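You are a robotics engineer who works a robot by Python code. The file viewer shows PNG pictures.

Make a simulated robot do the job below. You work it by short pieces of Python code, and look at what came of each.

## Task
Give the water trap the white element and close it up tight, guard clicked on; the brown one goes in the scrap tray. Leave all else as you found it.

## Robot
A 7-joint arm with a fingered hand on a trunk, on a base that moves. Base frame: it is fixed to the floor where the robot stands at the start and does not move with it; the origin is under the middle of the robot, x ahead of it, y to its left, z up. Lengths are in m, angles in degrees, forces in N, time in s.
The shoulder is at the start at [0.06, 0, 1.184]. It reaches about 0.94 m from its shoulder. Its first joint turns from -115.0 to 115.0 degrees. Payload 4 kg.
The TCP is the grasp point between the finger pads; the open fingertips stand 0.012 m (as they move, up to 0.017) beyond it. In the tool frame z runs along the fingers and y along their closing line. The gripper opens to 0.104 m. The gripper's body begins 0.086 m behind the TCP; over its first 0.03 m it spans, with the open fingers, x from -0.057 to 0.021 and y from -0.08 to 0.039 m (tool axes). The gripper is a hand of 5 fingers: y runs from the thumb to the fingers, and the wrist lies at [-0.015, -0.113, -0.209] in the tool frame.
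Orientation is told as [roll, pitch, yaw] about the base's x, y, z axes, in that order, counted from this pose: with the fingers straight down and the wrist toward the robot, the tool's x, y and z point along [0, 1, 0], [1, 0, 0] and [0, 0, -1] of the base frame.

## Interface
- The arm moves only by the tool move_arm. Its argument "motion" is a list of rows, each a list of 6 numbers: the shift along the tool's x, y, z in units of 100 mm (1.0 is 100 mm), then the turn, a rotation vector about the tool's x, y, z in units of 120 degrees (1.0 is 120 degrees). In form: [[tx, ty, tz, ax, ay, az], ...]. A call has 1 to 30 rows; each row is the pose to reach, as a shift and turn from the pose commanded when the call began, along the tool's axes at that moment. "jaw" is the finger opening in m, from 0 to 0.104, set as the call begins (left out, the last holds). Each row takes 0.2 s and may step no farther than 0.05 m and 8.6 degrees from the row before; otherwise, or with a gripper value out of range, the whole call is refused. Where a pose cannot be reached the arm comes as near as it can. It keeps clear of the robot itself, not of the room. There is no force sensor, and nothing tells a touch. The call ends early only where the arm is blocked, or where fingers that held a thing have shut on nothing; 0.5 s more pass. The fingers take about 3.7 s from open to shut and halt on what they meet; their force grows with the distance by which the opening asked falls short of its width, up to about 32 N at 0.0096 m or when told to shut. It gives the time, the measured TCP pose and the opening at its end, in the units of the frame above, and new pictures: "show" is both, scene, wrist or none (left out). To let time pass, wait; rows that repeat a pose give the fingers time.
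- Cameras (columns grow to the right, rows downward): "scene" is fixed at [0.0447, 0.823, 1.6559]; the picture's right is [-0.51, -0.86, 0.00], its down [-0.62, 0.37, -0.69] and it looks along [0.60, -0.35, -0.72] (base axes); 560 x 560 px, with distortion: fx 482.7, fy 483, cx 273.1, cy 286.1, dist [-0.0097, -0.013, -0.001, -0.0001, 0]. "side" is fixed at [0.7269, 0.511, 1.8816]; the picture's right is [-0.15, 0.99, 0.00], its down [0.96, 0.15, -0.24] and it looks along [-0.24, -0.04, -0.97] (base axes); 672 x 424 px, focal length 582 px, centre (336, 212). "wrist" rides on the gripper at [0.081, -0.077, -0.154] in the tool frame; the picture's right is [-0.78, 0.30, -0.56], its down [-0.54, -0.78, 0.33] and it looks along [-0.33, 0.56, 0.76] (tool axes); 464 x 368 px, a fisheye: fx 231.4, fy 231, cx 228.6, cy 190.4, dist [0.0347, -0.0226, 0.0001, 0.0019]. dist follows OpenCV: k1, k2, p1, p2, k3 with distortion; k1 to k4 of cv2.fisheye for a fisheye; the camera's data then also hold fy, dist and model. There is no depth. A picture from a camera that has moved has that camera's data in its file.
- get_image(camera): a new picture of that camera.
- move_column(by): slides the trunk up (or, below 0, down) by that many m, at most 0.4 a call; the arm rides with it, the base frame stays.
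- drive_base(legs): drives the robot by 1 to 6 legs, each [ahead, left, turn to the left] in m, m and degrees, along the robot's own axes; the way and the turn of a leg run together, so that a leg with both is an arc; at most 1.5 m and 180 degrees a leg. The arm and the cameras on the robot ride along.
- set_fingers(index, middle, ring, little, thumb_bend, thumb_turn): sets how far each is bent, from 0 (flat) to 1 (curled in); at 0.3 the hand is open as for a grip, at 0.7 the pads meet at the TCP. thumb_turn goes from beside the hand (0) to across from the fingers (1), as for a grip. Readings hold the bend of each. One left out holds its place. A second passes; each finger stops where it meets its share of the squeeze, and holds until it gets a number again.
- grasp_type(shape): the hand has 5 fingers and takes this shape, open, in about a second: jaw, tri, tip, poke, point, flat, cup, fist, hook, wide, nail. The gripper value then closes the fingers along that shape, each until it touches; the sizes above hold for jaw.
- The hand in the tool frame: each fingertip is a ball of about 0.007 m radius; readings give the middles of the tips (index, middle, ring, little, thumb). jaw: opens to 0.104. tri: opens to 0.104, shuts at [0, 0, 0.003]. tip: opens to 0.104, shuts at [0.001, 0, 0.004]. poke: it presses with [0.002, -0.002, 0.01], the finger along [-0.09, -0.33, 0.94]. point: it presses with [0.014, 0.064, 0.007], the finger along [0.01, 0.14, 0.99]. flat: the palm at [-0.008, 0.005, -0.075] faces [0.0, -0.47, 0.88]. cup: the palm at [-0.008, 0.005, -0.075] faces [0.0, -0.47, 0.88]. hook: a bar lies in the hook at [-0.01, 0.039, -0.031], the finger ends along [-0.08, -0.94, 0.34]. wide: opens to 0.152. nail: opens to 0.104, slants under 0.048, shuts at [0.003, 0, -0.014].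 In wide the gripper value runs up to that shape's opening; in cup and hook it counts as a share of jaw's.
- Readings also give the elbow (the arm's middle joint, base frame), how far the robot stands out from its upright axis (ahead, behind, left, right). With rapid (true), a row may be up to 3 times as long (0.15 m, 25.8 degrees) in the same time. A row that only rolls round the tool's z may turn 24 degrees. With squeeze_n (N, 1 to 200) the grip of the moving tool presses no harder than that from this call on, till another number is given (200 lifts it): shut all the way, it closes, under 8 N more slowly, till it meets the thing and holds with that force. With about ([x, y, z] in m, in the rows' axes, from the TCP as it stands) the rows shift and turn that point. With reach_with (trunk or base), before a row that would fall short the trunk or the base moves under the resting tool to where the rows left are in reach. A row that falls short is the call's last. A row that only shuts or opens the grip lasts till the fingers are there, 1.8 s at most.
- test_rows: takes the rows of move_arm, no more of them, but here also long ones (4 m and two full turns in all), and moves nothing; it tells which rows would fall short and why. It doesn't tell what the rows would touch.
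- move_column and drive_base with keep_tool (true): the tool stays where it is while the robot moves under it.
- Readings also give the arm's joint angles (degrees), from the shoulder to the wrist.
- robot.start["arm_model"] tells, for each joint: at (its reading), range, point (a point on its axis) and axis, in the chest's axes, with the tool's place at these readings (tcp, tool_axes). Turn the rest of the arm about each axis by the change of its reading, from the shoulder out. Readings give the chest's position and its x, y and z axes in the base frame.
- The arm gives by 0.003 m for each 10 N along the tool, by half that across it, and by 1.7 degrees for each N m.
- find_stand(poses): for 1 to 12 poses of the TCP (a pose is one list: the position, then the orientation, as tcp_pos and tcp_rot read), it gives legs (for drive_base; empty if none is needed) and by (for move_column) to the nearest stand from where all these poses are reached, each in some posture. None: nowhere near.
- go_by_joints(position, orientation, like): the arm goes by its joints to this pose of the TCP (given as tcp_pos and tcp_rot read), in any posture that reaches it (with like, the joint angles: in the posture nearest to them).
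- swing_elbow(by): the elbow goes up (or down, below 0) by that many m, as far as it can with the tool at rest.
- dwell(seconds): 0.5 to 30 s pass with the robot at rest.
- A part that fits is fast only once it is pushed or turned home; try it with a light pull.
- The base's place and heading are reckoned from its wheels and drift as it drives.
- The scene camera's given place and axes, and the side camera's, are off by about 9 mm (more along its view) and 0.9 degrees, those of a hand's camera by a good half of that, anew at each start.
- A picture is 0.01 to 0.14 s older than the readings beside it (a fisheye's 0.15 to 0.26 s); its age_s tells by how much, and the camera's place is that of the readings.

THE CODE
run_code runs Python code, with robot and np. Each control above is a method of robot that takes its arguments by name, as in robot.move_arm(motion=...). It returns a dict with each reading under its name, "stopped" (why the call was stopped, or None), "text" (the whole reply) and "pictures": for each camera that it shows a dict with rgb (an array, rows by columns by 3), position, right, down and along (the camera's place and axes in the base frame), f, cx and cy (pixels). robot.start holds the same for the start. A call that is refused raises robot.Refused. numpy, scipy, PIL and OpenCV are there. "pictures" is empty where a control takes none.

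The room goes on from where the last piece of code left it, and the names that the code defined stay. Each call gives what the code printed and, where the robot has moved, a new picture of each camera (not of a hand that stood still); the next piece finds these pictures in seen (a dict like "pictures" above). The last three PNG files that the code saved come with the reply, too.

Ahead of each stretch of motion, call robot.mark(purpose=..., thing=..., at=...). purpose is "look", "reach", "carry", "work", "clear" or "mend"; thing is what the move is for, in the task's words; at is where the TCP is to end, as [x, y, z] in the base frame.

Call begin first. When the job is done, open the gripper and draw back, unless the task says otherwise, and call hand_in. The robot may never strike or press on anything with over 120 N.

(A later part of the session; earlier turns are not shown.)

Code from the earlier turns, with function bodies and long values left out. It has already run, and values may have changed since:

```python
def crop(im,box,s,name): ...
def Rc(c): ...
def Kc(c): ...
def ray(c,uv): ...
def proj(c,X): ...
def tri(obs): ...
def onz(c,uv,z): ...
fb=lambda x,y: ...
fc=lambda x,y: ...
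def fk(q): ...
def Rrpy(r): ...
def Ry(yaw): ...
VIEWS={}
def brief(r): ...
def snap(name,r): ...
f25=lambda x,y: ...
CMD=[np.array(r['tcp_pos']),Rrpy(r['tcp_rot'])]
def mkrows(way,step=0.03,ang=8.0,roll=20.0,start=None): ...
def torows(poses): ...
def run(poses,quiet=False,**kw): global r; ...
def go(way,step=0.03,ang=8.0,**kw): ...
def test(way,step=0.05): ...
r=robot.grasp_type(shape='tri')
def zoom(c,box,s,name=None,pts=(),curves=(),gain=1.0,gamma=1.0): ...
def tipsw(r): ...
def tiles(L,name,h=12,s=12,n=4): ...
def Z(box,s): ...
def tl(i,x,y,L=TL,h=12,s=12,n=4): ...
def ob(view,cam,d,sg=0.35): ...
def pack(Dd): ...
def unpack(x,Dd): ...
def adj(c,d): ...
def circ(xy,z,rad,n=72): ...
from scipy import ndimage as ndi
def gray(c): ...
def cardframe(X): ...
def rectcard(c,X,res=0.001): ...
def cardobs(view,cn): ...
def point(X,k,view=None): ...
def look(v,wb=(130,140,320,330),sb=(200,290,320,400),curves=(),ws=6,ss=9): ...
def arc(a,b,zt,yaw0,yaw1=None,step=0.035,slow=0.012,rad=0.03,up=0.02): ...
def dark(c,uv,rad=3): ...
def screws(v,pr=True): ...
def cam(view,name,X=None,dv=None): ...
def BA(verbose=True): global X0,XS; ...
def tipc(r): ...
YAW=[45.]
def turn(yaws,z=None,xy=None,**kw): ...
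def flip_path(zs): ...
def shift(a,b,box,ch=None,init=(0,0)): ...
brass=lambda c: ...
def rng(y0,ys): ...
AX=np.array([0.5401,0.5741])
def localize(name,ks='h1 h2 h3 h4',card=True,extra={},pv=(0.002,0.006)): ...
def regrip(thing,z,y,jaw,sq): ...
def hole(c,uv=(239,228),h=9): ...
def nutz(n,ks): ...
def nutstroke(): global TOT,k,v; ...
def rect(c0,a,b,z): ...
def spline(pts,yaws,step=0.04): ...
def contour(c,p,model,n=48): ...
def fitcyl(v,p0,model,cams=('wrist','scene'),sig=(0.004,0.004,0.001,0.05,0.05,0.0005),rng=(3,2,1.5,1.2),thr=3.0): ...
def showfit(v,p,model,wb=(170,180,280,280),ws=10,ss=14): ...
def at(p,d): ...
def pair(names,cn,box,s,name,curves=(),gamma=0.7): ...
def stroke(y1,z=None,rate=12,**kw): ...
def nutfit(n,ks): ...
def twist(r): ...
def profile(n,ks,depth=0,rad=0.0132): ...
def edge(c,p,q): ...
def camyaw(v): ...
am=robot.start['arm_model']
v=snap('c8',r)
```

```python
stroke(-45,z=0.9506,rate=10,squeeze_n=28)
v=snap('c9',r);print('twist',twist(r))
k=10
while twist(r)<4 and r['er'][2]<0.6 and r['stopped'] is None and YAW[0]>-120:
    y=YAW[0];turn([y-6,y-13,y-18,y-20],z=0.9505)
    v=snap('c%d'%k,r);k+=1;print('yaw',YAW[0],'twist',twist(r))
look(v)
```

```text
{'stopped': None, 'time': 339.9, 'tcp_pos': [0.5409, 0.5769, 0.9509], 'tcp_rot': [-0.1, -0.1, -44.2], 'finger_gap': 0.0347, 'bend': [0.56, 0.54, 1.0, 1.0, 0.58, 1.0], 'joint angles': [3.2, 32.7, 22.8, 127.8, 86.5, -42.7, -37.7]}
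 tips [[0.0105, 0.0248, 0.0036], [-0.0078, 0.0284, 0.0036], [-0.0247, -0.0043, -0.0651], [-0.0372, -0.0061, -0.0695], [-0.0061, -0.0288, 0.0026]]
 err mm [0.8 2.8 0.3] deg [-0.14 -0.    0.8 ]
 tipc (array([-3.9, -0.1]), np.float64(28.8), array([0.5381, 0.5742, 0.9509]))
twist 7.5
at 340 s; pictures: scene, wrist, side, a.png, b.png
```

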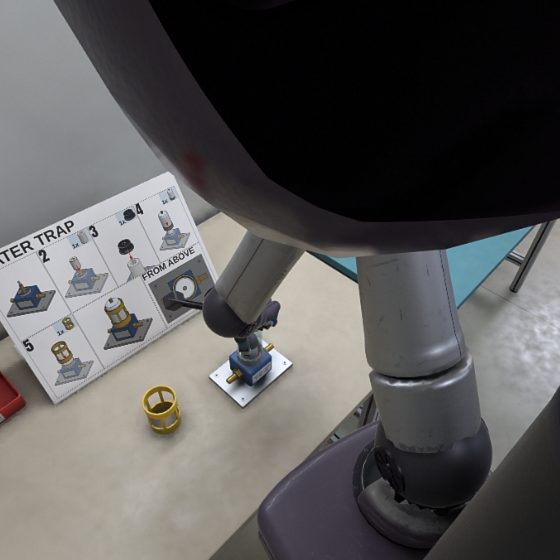

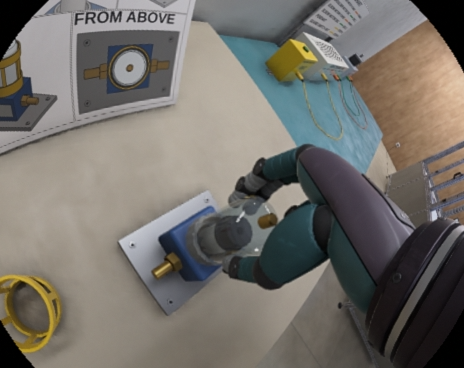

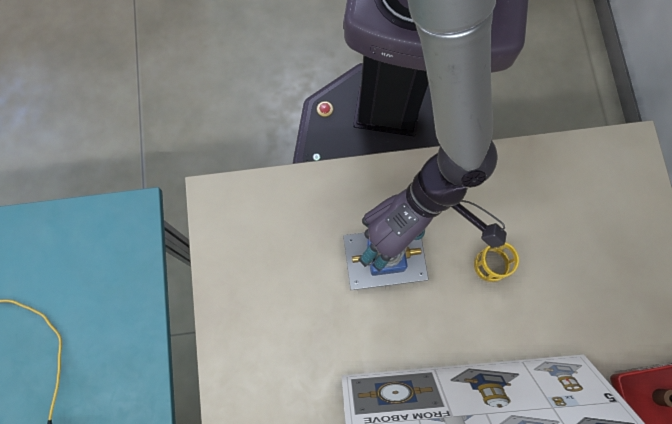

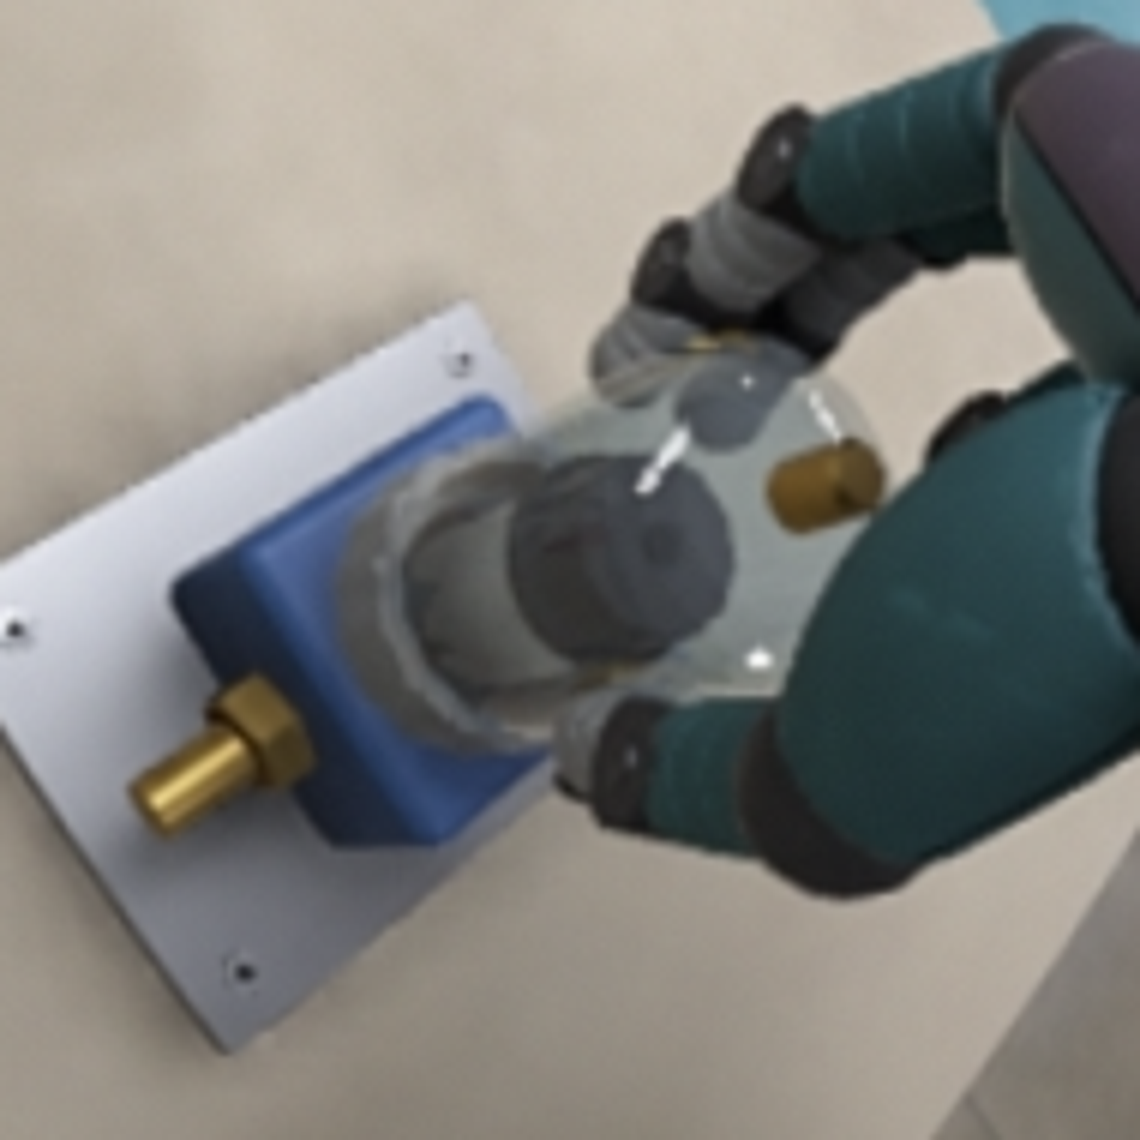

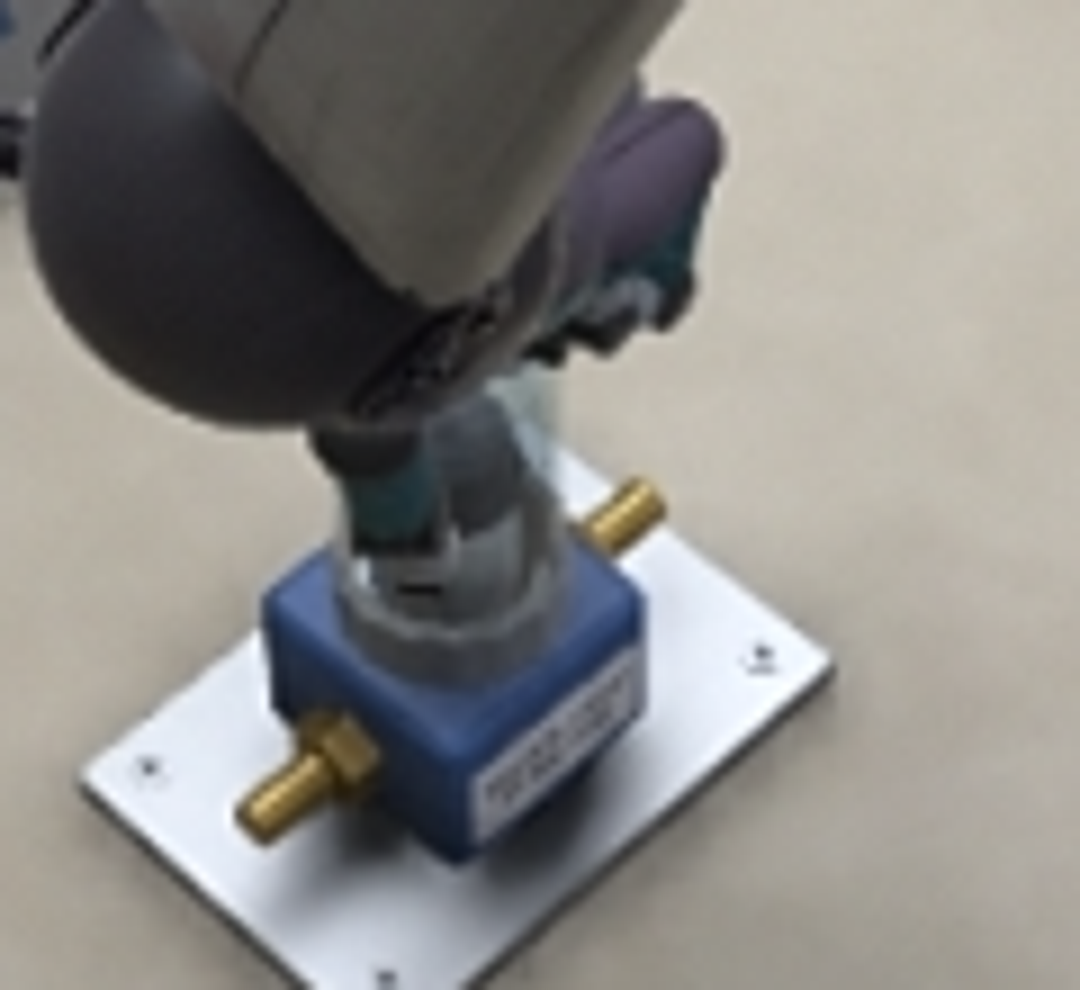

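```python
turn([-49,-53,-56,-57],z=0.9505,squeeze_n=200)
v=snap('c10',r);print('twist',twist(r))
pair(['c8','c9','c10'],'scene',(228,330,278,395),10,'c.png')
pair(['c8','c9','c10'],'wrist',(170,185,285,290),5,'d.png')
```

```text
{'stopped': None, 'time': 341.2, 'tcp_pos': [0.5418, 0.5785, 0.9495], 'tcp_rot': [0.4, -0.3, -54.9], 'finger_gap': 0.0333, 'bend': [0.56, 0.53, 1.0, 1.0, 0.58, 1.0], 'joint angles': [1.5, 34.3, 23.5, 124.5, 96.4, -48.1, -35.8]}
 tips [[0.0099, 0.0256, 0.0039], [-0.0066, 0.0292, 0.0036], [-0.0247, -0.0043, -0.0651], [-0.0372, -0.0061, -0.0695], [-0.0065, -0.0282, 0.0022]]
 err mm [ 1.7  4.4 -1. ] deg [-0.02 -0.5   2.1 ]
 tipc (array([-4.2,  0.5]), np.float64(28.8), array([0.5386, 0.5757, 0.9495]))
twist 8.2
at 341 s; pictures: scene, wrist, side, c.png, d.png
```

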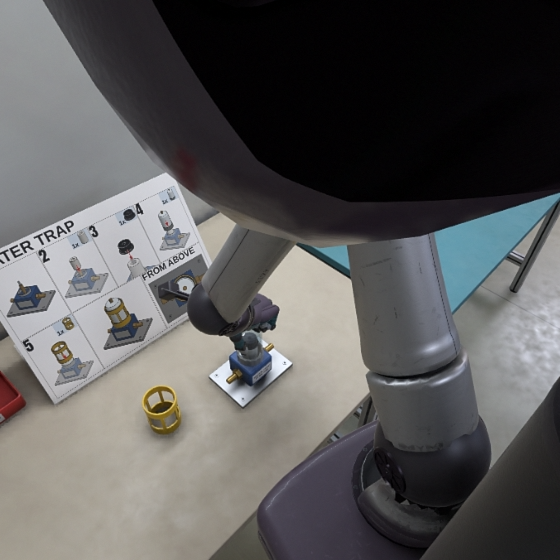

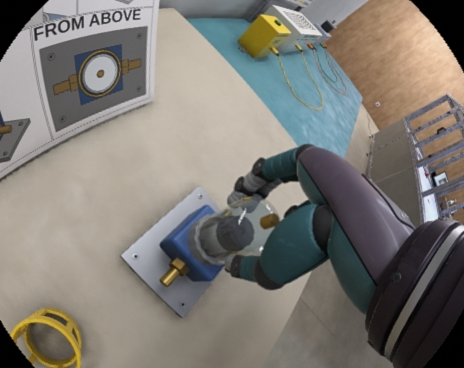

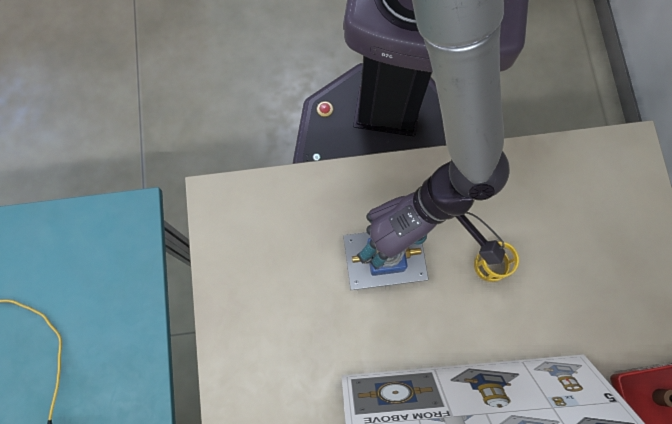

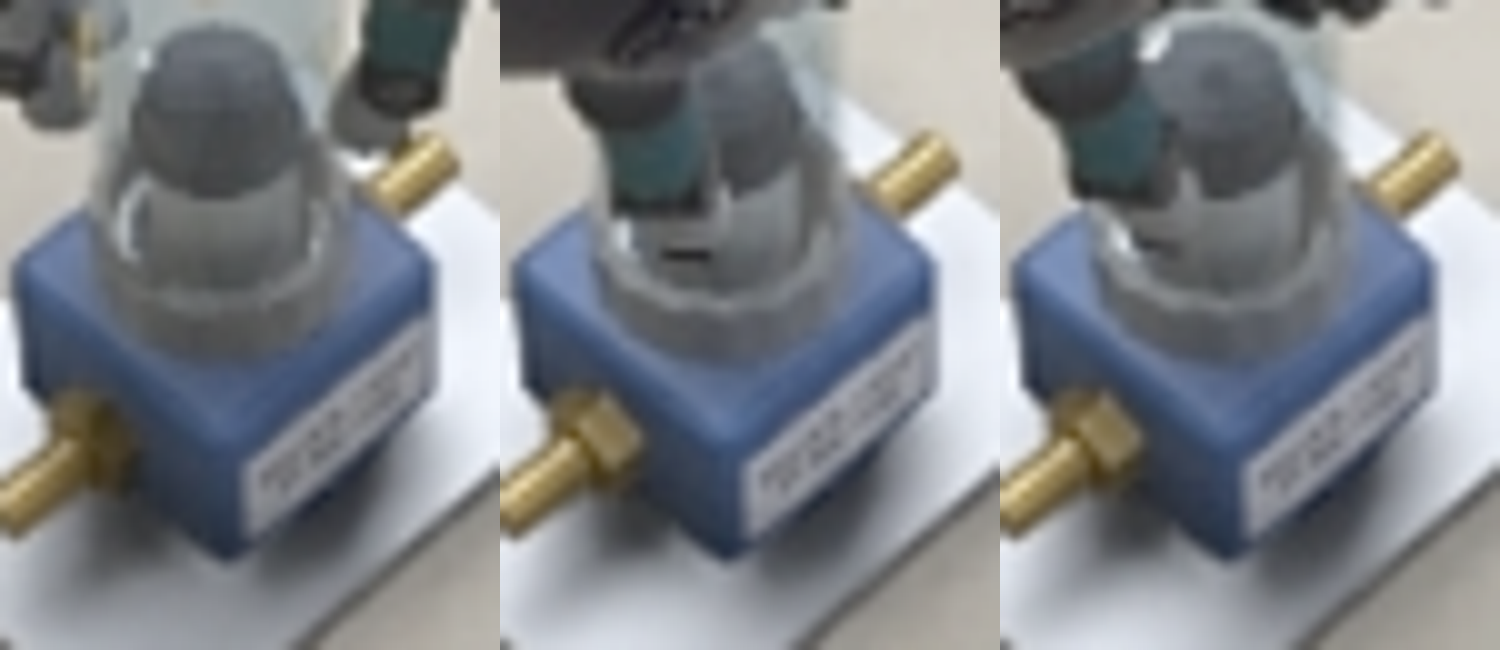

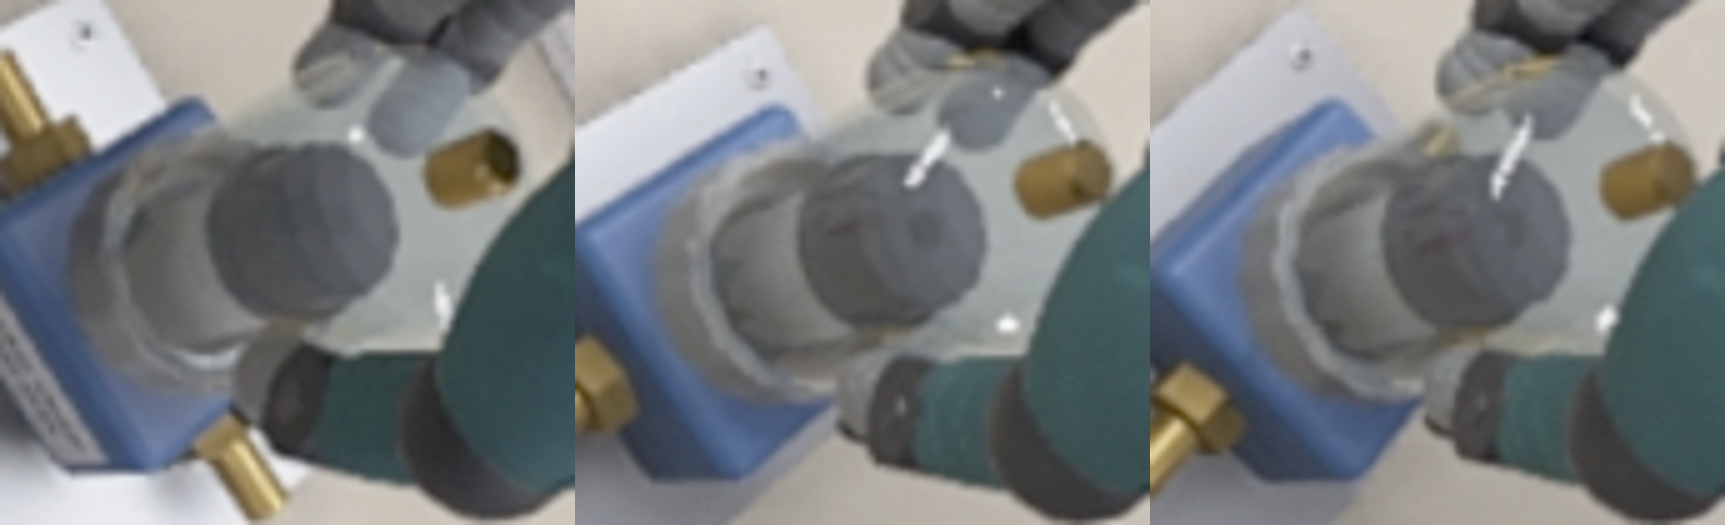

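```python
from PIL import Image
L=[]
for n in ['b0','b1','c8','c9','c10']:
    a=VIEWS[n]['scene']['rgb'][350:372,234:266].astype(float)
    g=a.mean(2);g=np.clip((g-70)/(150-70),0,1)*255
    L.append(Image.fromarray(g.astype(np.uint8)).resize((32*18,22*18),Image.BICUBIC))
T=Image.new('L',(32*18*3,22*18*2))
for i,I in enumerate(L):T.paste(I,((i%3)*I.width,(i//3)*I.height))
T.save('c.png')
for n in ['pre','g0','g1','g2','g3','g4','g5']:
    rr=VIEWS[n]['r'];print(n,rr['tcp_pos'],rr['tcp_rot'],rr['finger_gap'],rr['fingertips'])
pair(['g0','g1','g2'],'wrist',(140,140,320,320),3,'d.png')
pair(['g3','g4','g5'],'wrist',(140,140,320,320),3,'e.png')
```

```text
pre [0.5488, 0.565, 1.0209] [-0.2, 0.0, 50.0] 0.1022 [[0.0075, 0.0585, 0.0035], [-0.0089, 0.0596, 0.0036], [-0.0254, -0.0072, -0.0555], [-0.0364, -0.0082, -0.0622], [-0.0003, -0.0605, 0.0019]]
g0 [0.5388, 0.5718, 0.9557] [0.0, 0.0, 49.8] 0.0797 [[0.0087, 0.0455, 0.0039], [-0.0084, 0.0462, 0.0041], [-0.0254, -0.0072, -0.0555], [-0.0364, -0.0082, -0.0622], [0.0004, -0.0471, 0.003]]
g1 [0.5397, 0.5725, 0.9572] [0.0, 0.0, 49.8] 0.0529 [[0.0087, 0.0343, 0.0039], [-0.0089, 0.0333, 0.0038], [-0.0254, -0.0072, -0.0555], [-0.0364, -0.0082, -0.0622], [0.0003, -0.035, 0.003]]
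g2 [0.5414, 0.5728, 0.9682] [-0.1, 0.0, 49.9] 0.0418 [[0.0091, 0.032, 0.0046], [-0.008, 0.0306, 0.0042], [-0.0248, -0.0061, -0.0648], [-0.0372, -0.0063, -0.0698], [-0.0008, -0.033, 0.0036]]
g3 [0.5317, 0.7595, 0.9139] [-0.1, 0.1, 49.8] 0.0414 [[0.0092, 0.0318, 0.0038], [-0.0087, 0.0293, 0.0027], [-0.0251, -0.004, -0.0656], [-0.0372, -0.0049, -0.0711], [-0.0008, -0.033, 0.0036]]
g4 [0.5321, 0.7594, 0.9023] [-0.1, 0.1, 49.8] 0.0414 [[0.0092, 0.0318, 0.0038], [-0.0087, 0.0293, 0.0027], [-0.0251, -0.004, -0.0656], [-0.0372, -0.0049, -0.0711], [-0.0006, -0.0336, 0.0033]]
g5 [0.5312, 0.7607, 0.9019] [-0.1, 0.0, 49.8] 0.0769 [[0.0094, 0.0442, 0.0042], [-0.0094, 0.0451, 0.0036], [-0.025, -0.0065, -0.0568], [-0.0368, -0.0083, -0.0633], [0.0002, -0.0461, 0.0039]]
at 341 s; pictures: c.png, d.png, e.png
```

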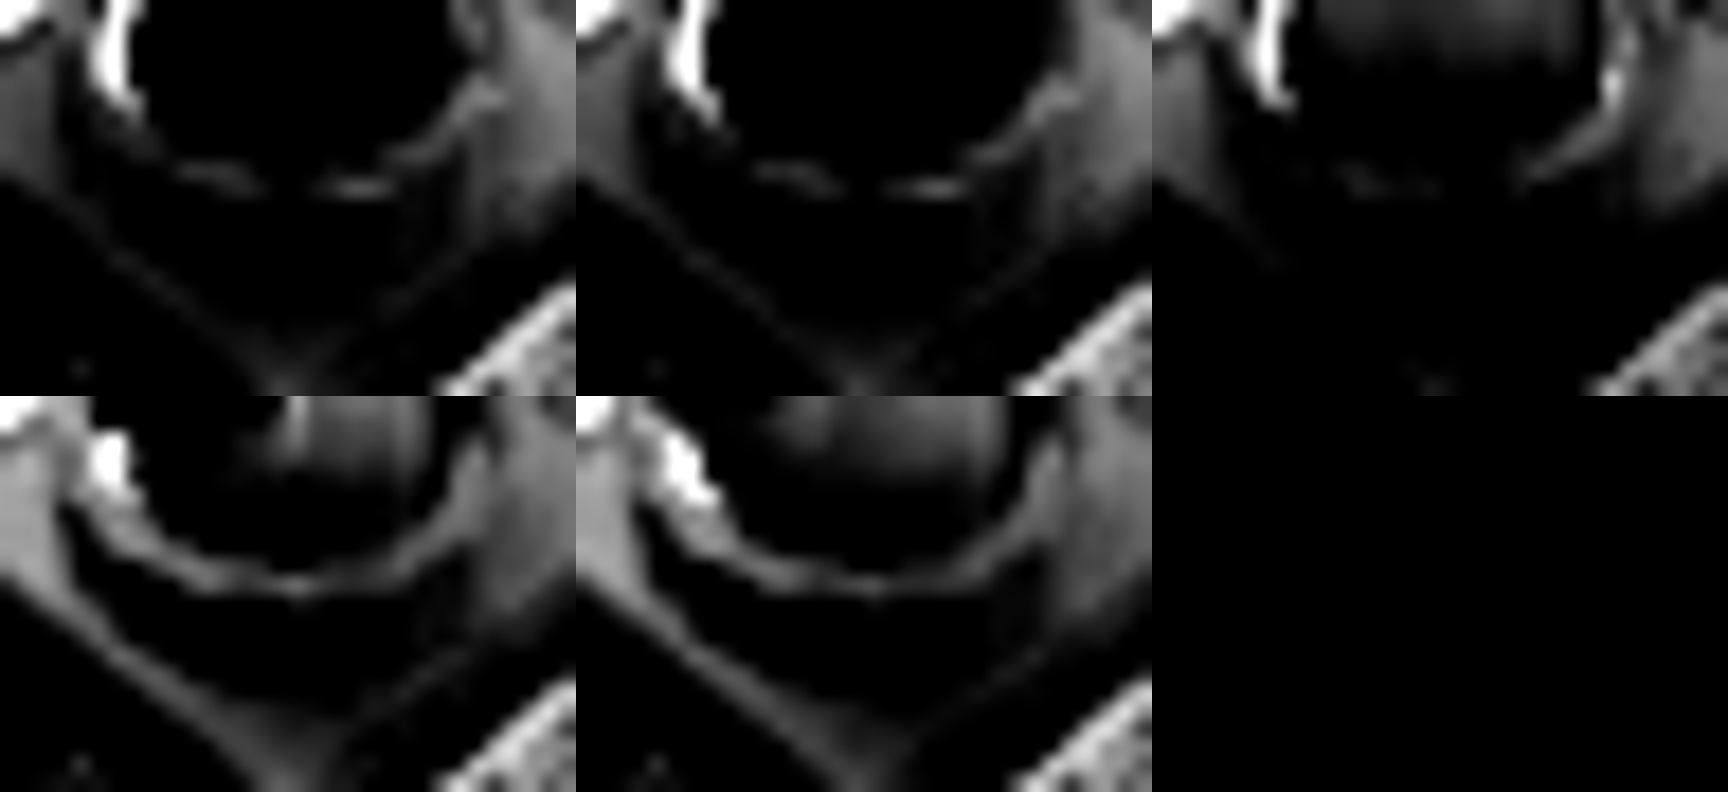

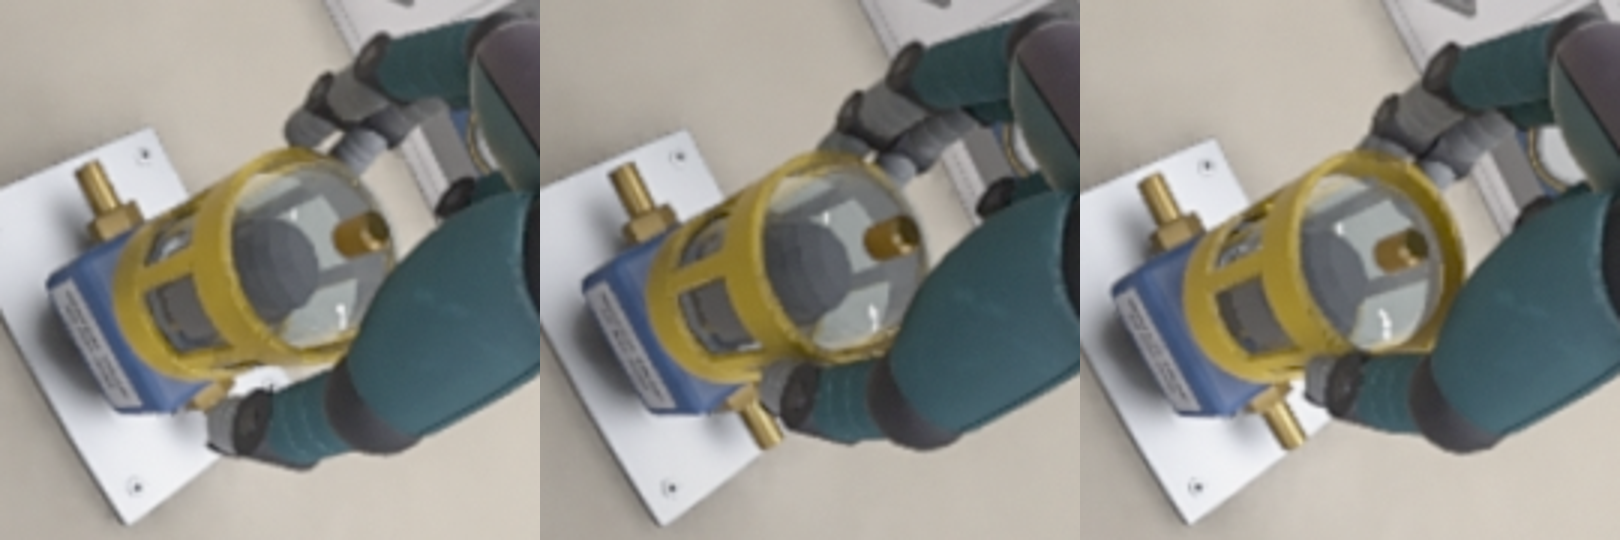

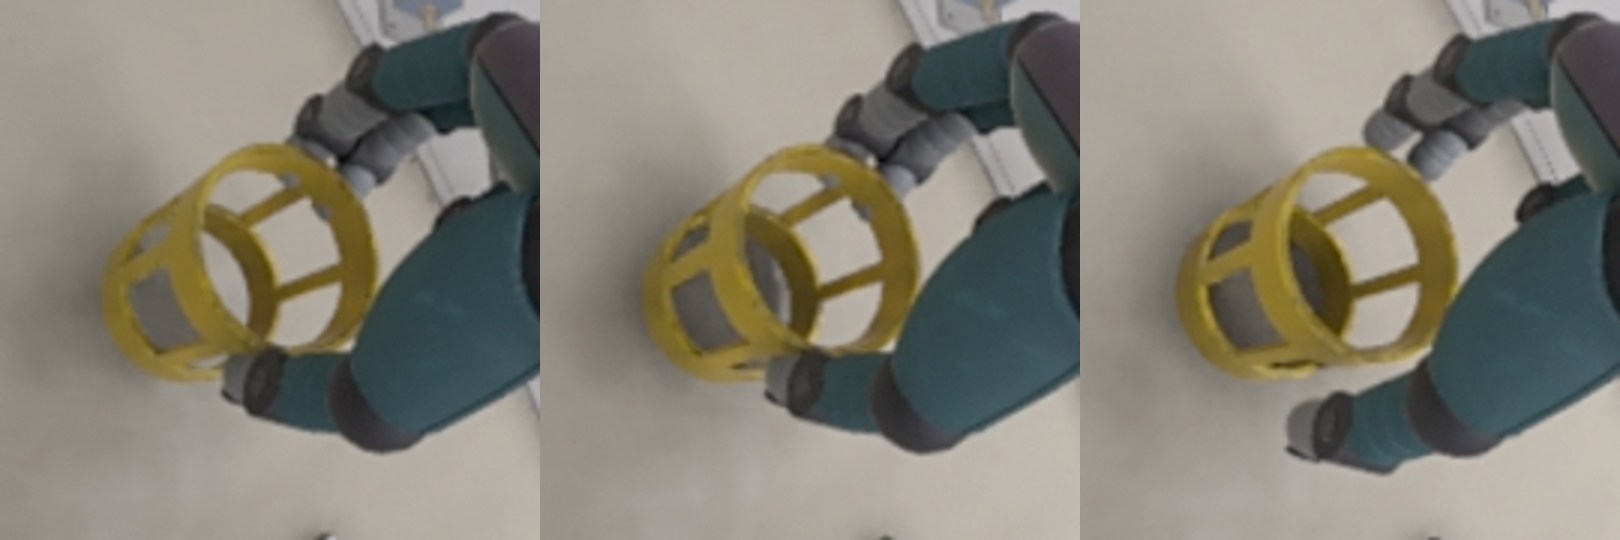

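```python
GUARD=[('far',0,0.0300),('holenear',0,0.0270),('near',0.070,0.0300),('side',0.001,0.014,0.0300),('side',0.056,0.069,0.0300)]
for n,cams in [('c4',('wrist','scene')),('c4',('wrist','scene','side')),('c3',('wrist','scene')),('c2',('wrist','scene')),('g5',('wrist',))]:
    if n=='g5':
        try: localize('g5',ks='h1 h2 h3')
        except Exception as e: print('loc fail',e)
    p=fitcyl(VIEWS[n],[0.528,0.763,0.9096],GUARD,cams=cams,sig=(0.004,0.004,0.001,0.002,0.002,0.001))
    if n=='c4' and len(cams)==2: pg=p.copy()
v=VIEWS['c4'];showfit(v,pg,GUARD,wb=(105,55,190,145),ws=11)
c=cam(VIEWS['g5'],'wrist');zoom(c,(160,175,280,280),9,'c.png',curves=[contour(c,p,GUARD)[0]],gamma=0.75)
```

```text
fit top [0.5267 0.7636 0.9079] tilt deg [-0.  -0.1] dr -1.13 n [89, 89] med 0.3
fit top [0.5267 0.7635 0.9078] tilt deg [-0. -0.] dr -1.3 n [85, 92, 80] med 0.42
fit top [0.5269 0.7637 0.9076] tilt deg [-0. -0.] dr -1.24 n [88, 90] med 0.32
fit top [0.5274 0.7639 0.907 ] tilt deg [ 0.2 -0. ] dr -1.52 n [85, 93] med 0.39
g5 11 pts rms 0.04 tcp [0.531  0.7604 0.9014] to axis mm [ -9.1 186.3] rpy [-0.06  0.08 49.93]
fit top [0.5273 0.7637 0.9099] tilt deg [0.5 0. ] dr -0.35 n [92] med 0.28
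at 341 s; pictures: a.png, b.png, c.png
```

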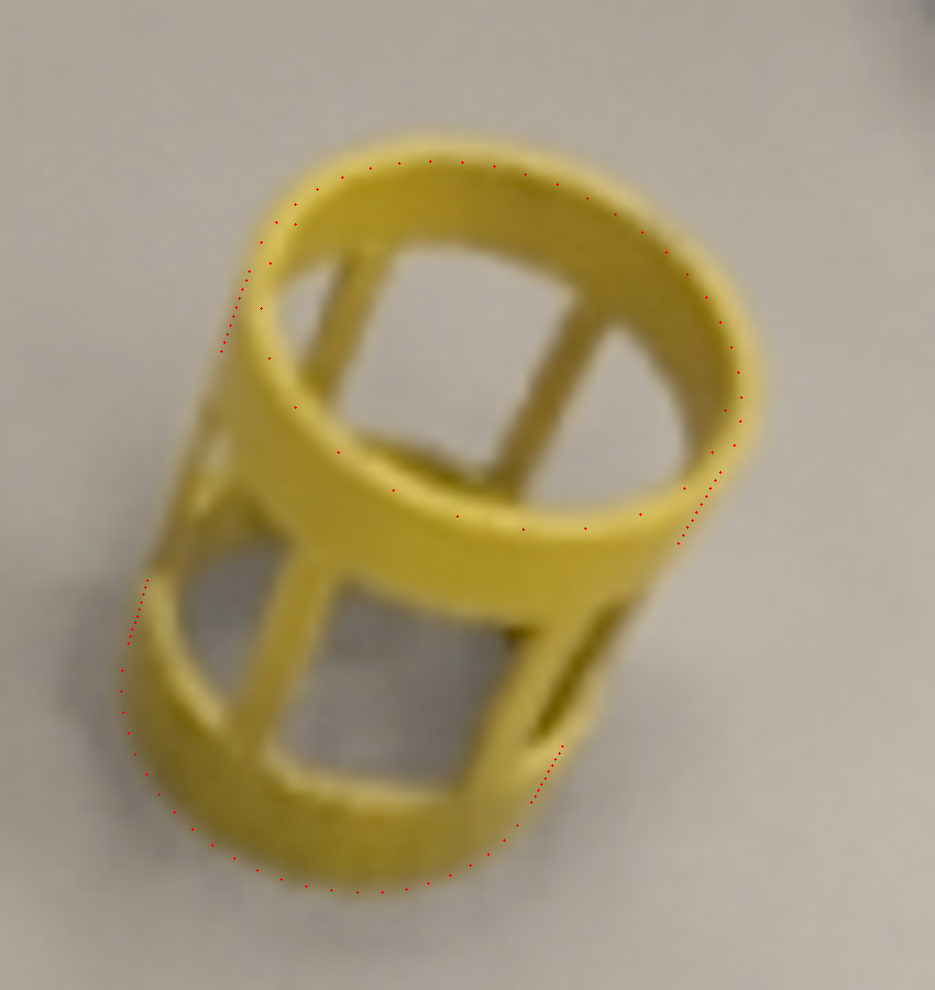

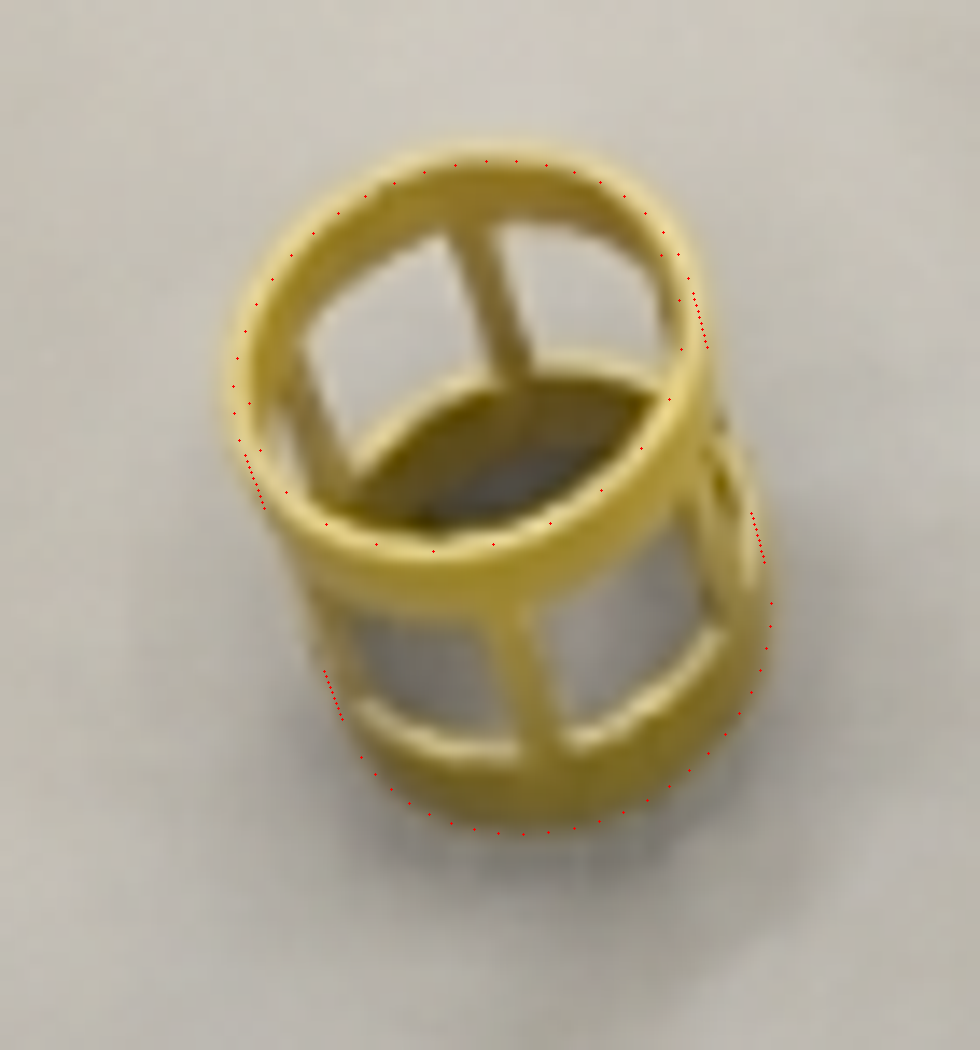

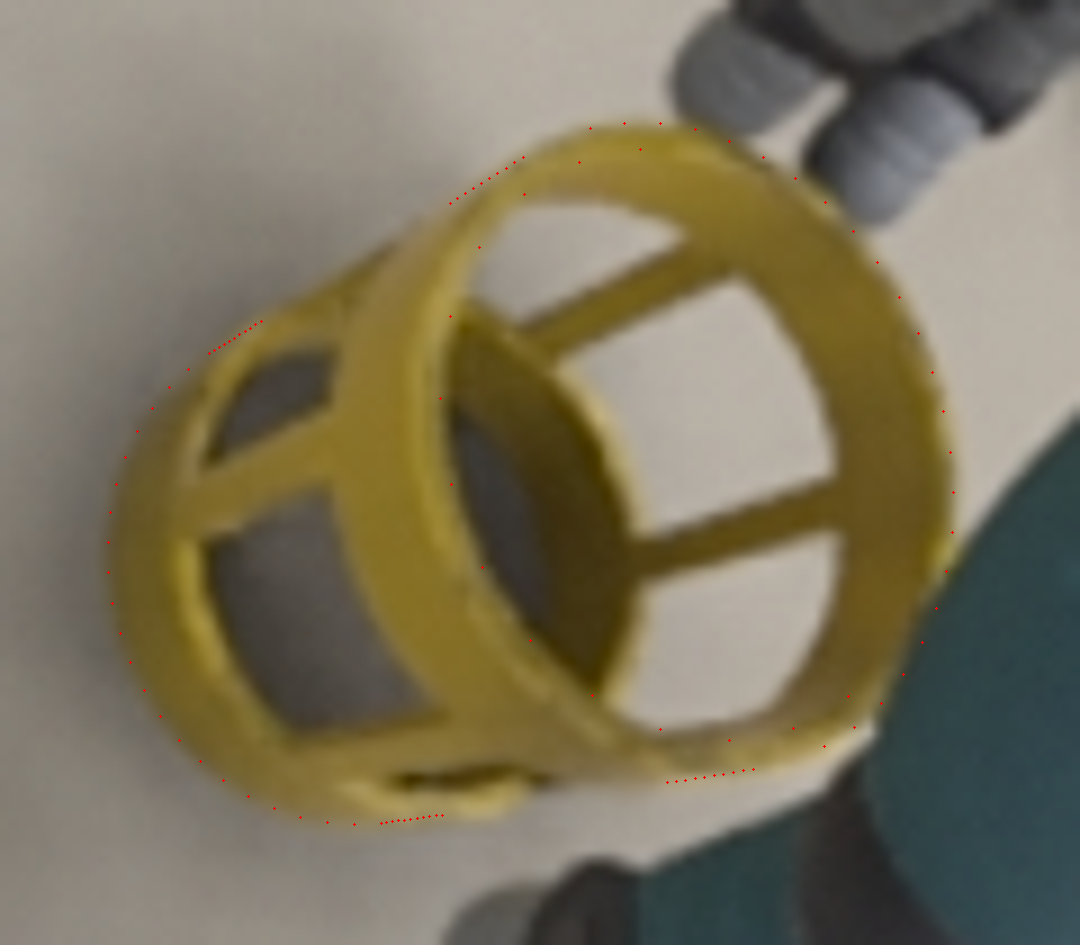

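```python
GC=np.array([0.5272,0.7636])
def unwrap(v,xy,ztop,cn='wrist',rad=0.0295):
    c=cam(v,cn);az=np.radians(np.arange(90,270,0.25));d=np.arange(-0.004,0.078,0.0004)
    X=np.stack([xy[0]+rad*np.cos(az)[None]+0*d[:,None],xy[1]+rad*np.sin(az)[None]+0*d[:,None],ztop-d[:,None]+0*az[None]],-1)
    U=proj(c,X.reshape(-1,3)).reshape(len(d),len(az),2)
    return np.stack([ndi.map_coordinates(c['rgb'][...,k].astype(float),[U[...,1],U[...,0]],order=3) for k in range(3)],-1).clip(0,255).astype(np.uint8)
for n in ['g0','g1']:
    localize(n,ks='h1 h2 h3');p=fitcyl(VIEWS[n],[*AX,0.964],GUARD,cams=('wrist',),sig=(0.001,0.001,0.002,0.002,0.002,0.0005))
A=[unwrap(VIEWS['g0'],AX,0.964),unwrap(VIEWS['g5'],GC,0.9098),unwrap(VIEWS['g0'],AX,0.964,'scene'),unwrap(VIEWS['c4'],GC,0.9098,'scene')]
Image.fromarray(np.vstack(A)).resize((1440,len(A[0])*4*1),Image.BICUBIC).save('c.png')
for a in A:
    y=(a[70:130,:,0].astype(float)-a[70:130,:,2]).mean(0);from scipy.signal import find_peaks
    pk,_=find_peaks(ndi.gaussian_filter1d(y,12),prominence=15);print(90+pk*0.25)
pts=[[*AX,0.9505],[*AX,0.985],[AX[0]-0.001,AX[1]+0.02,1.018],[0.534,0.67,1.02],[GC[0]+0.001,GC[1]-0.015,0.985],[*GC,0.945]]
way=spline(pts,(-57,50),0.03);rows=mkrows(way);print(len(rows))
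for w in way:print(np.round(w[0],4),round(w[1],1))
print(robot.test_rows(motion=torows(rows))['text'])
```

```text
g0 24 pts rms 0.11 tcp [0.5396 0.5728 0.9548] to axis mm [-0.5 -1.3] rpy [-0.1  -0.01 49.95]
fit top [0.5411 0.5738 0.9648] tilt deg [ 0.1 -0.5] dr 0.24 n [81] med 0.23
g1 24 pts rms 0.05 tcp [0.5409 0.573  0.957 ] to axis mm [ 0.8 -1.1] rpy [-0.09  0.05 49.91]
fit top [0.5406 0.5742 0.9657] tilt deg [ 0.2 -0. ] dr 0.09 n [78] med 0.22
[166.25 224.25]
[129.5  163.75 223.5 ]
[105.   165.5  221.75]
[111.25 163.75 232.25]
14
[0.5401 0.5741 0.9707] -49.4
[0.5401 0.5748 0.9908] -41.7
[0.5397 0.5831 1.0091] -34.1
[0.5388 0.5998 1.0184] -26.4
[0.5375 0.6199 1.0193] -18.8
[0.5361 0.64   1.0198] -11.1
[0.5347 0.6602 1.02  ] -3.5
[0.5333 0.6803 1.0193] 4.1
[0.5318 0.6998 1.0146] 11.8
[0.5304 0.7185 1.0069] 19.4
[0.5291 0.7358 0.9966] 27.1
[0.5281 0.7503 0.9828] 34.7
[0.5275 0.7589 0.9646] 42.4
[0.5272 0.7636 0.945 ] 50.0
every row is in reach
fingertips at the last pose, as now bent (base frame): [[0.536, 0.79, 0.941], [0.55, 0.783, 0.941], [0.544, 0.745, 1.011], [0.552, 0.736, 1.015], [0.515, 0.738, 0.943]]
at 341 s; pictures: scene, wrist, side, c.png
```

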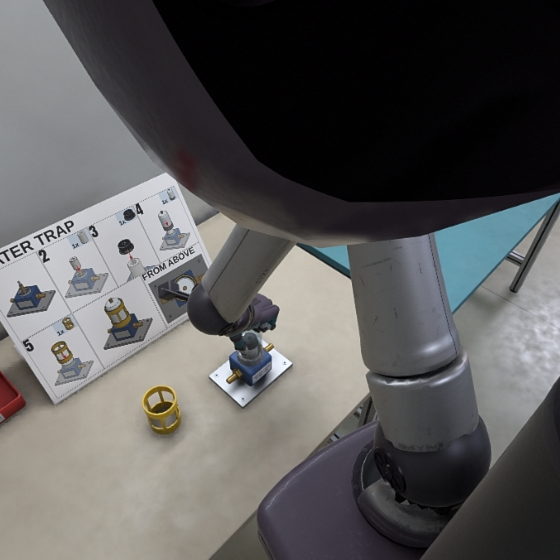

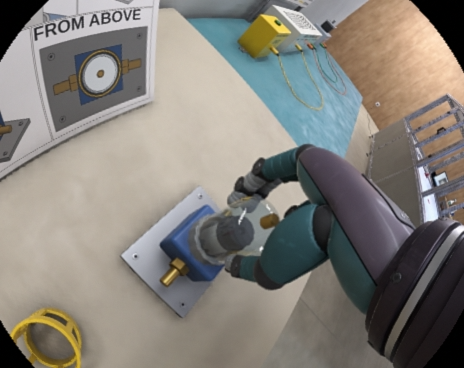

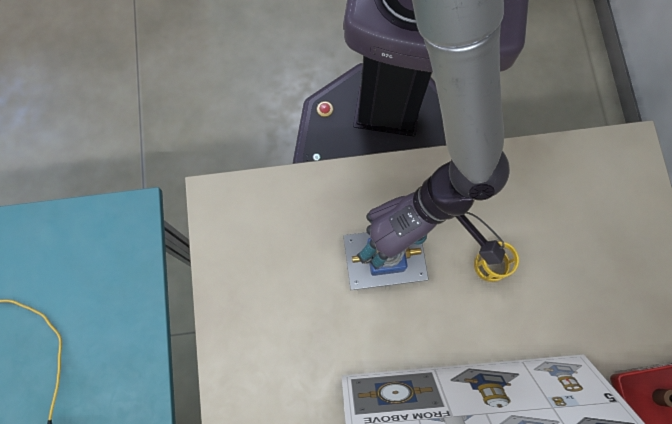

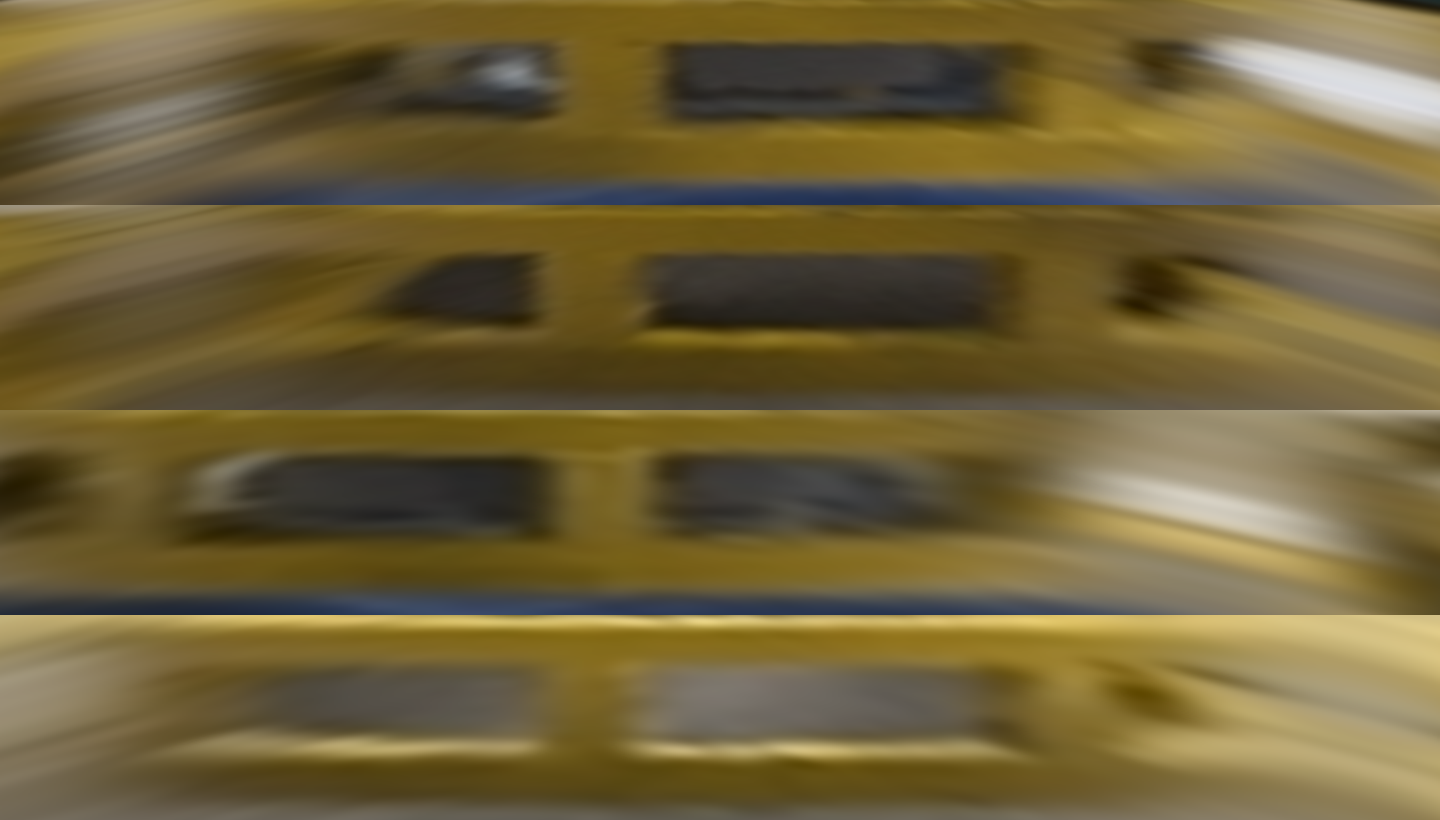

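```python
robot.mark(purpose='clear',thing='bowl',at=[*AX.tolist(),0.9505])
run([(CMD[0],CMD[1])]*4,jaw=0.082)
assert r['finger_gap']>0.07
robot.mark(purpose='reach',thing='guard',at=[*GC.tolist(),0.9045])
pts=[[*AX,0.9505],[*AX,0.985],[AX[0]-0.001,AX[1]+0.02,1.018],[0.534,0.67,1.02],[GC[0]+0.001,GC[1]-0.015,0.985],[*GC,0.945]]
way=spline(pts,(-57,48),0.03)+[(np.r_[GC,0.915],48,0.015),(np.r_[GC,0.907],48,0.015),(np.r_[GC,0.9045],48,0.015)]
go(way);YAW[0]=48
v=snap('k0',r);t,R=localize('k0',ks='h1 h2 h3')
p=fitcyl(v,[*GC,0.9098],GUARD,cams=('wrist',),sig=(0.003,0.003,0.0005,0.002,0.002,0.0005))
print('guard in tool mm',((R.T@(p[:3]-t))*1000).round(1))
showfit(v,p,GUARD,wb=(160,165,290,295),ws=8)
print('drain shift vs tight',shift(VIEWS['g5']['scene'],v['scene'],(244,320,254,332)))
pair(['g5','k0'],'scene',(228,310,278,395),8,'c.png')
```

```text
{'stopped': None, 'time': 343.0, 'tcp_pos': [0.5382, 0.5756, 0.9507], 'tcp_rot': [0.1, -0.1, -56.9], 'finger_gap': 0.0834, 'bend': [0.39, 0.38, 0.95, 0.96, 0.38, 0.99], 'joint angles': [1.5, 34.7, 23.6, 124.1, 98.0, -48.9, -35.5]}
 tips [[0.0092, 0.0481, 0.0037], [-0.0093, 0.0472, 0.0036], [-0.025, -0.007, -0.0553], [-0.0364, -0.0078, -0.062], [-0.0013, -0.0485, 0.0028]]
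 err mm [-1.9  1.5  0.2] deg [-0.03 -0.14  0.1 ]
{'stopped': None, 'time': 347.0, 'tcp_pos': [0.5269, 0.7647, 0.905], 'tcp_rot': [-0.1, -0.1, 47.8], 'finger_gap': 0.0834, 'bend': [0.39, 0.38, 0.95, 0.96, 0.38, 0.99], 'joint angles': [17.7, 52.1, 43.9, 123.0, 28.2, -17.6, -73.8]}
 tips [[0.0092, 0.0481, 0.0037], [-0.0093, 0.0472, 0.0036], [-0.025, -0.007, -0.0553], [-0.0372, -0.0075, -0.0613], [-0.0013, -0.0485, 0.0028]]
 err mm [-0.3  1.1  0.5] deg [ 0.01 -0.14 -0.2 ]
k0 12 pts rms 0.05 tcp [0.5264 0.7648 0.9063] to axis mm [-13.7 190.7] rpy [-0.19 -0.05 47.88]
fit top [0.5271 0.7632 0.9098] tilt deg [ 0.1 -0. ] dr -0.23 n [86] med 0.21
guard in tool mm [-1.6 -0.7 -3.5]
drain shift vs tight (array([ 0.1723, -0.0445]), 32.0)
at 347 s; pictures: scene, wrist, side, a.png, b.png, c.png
```

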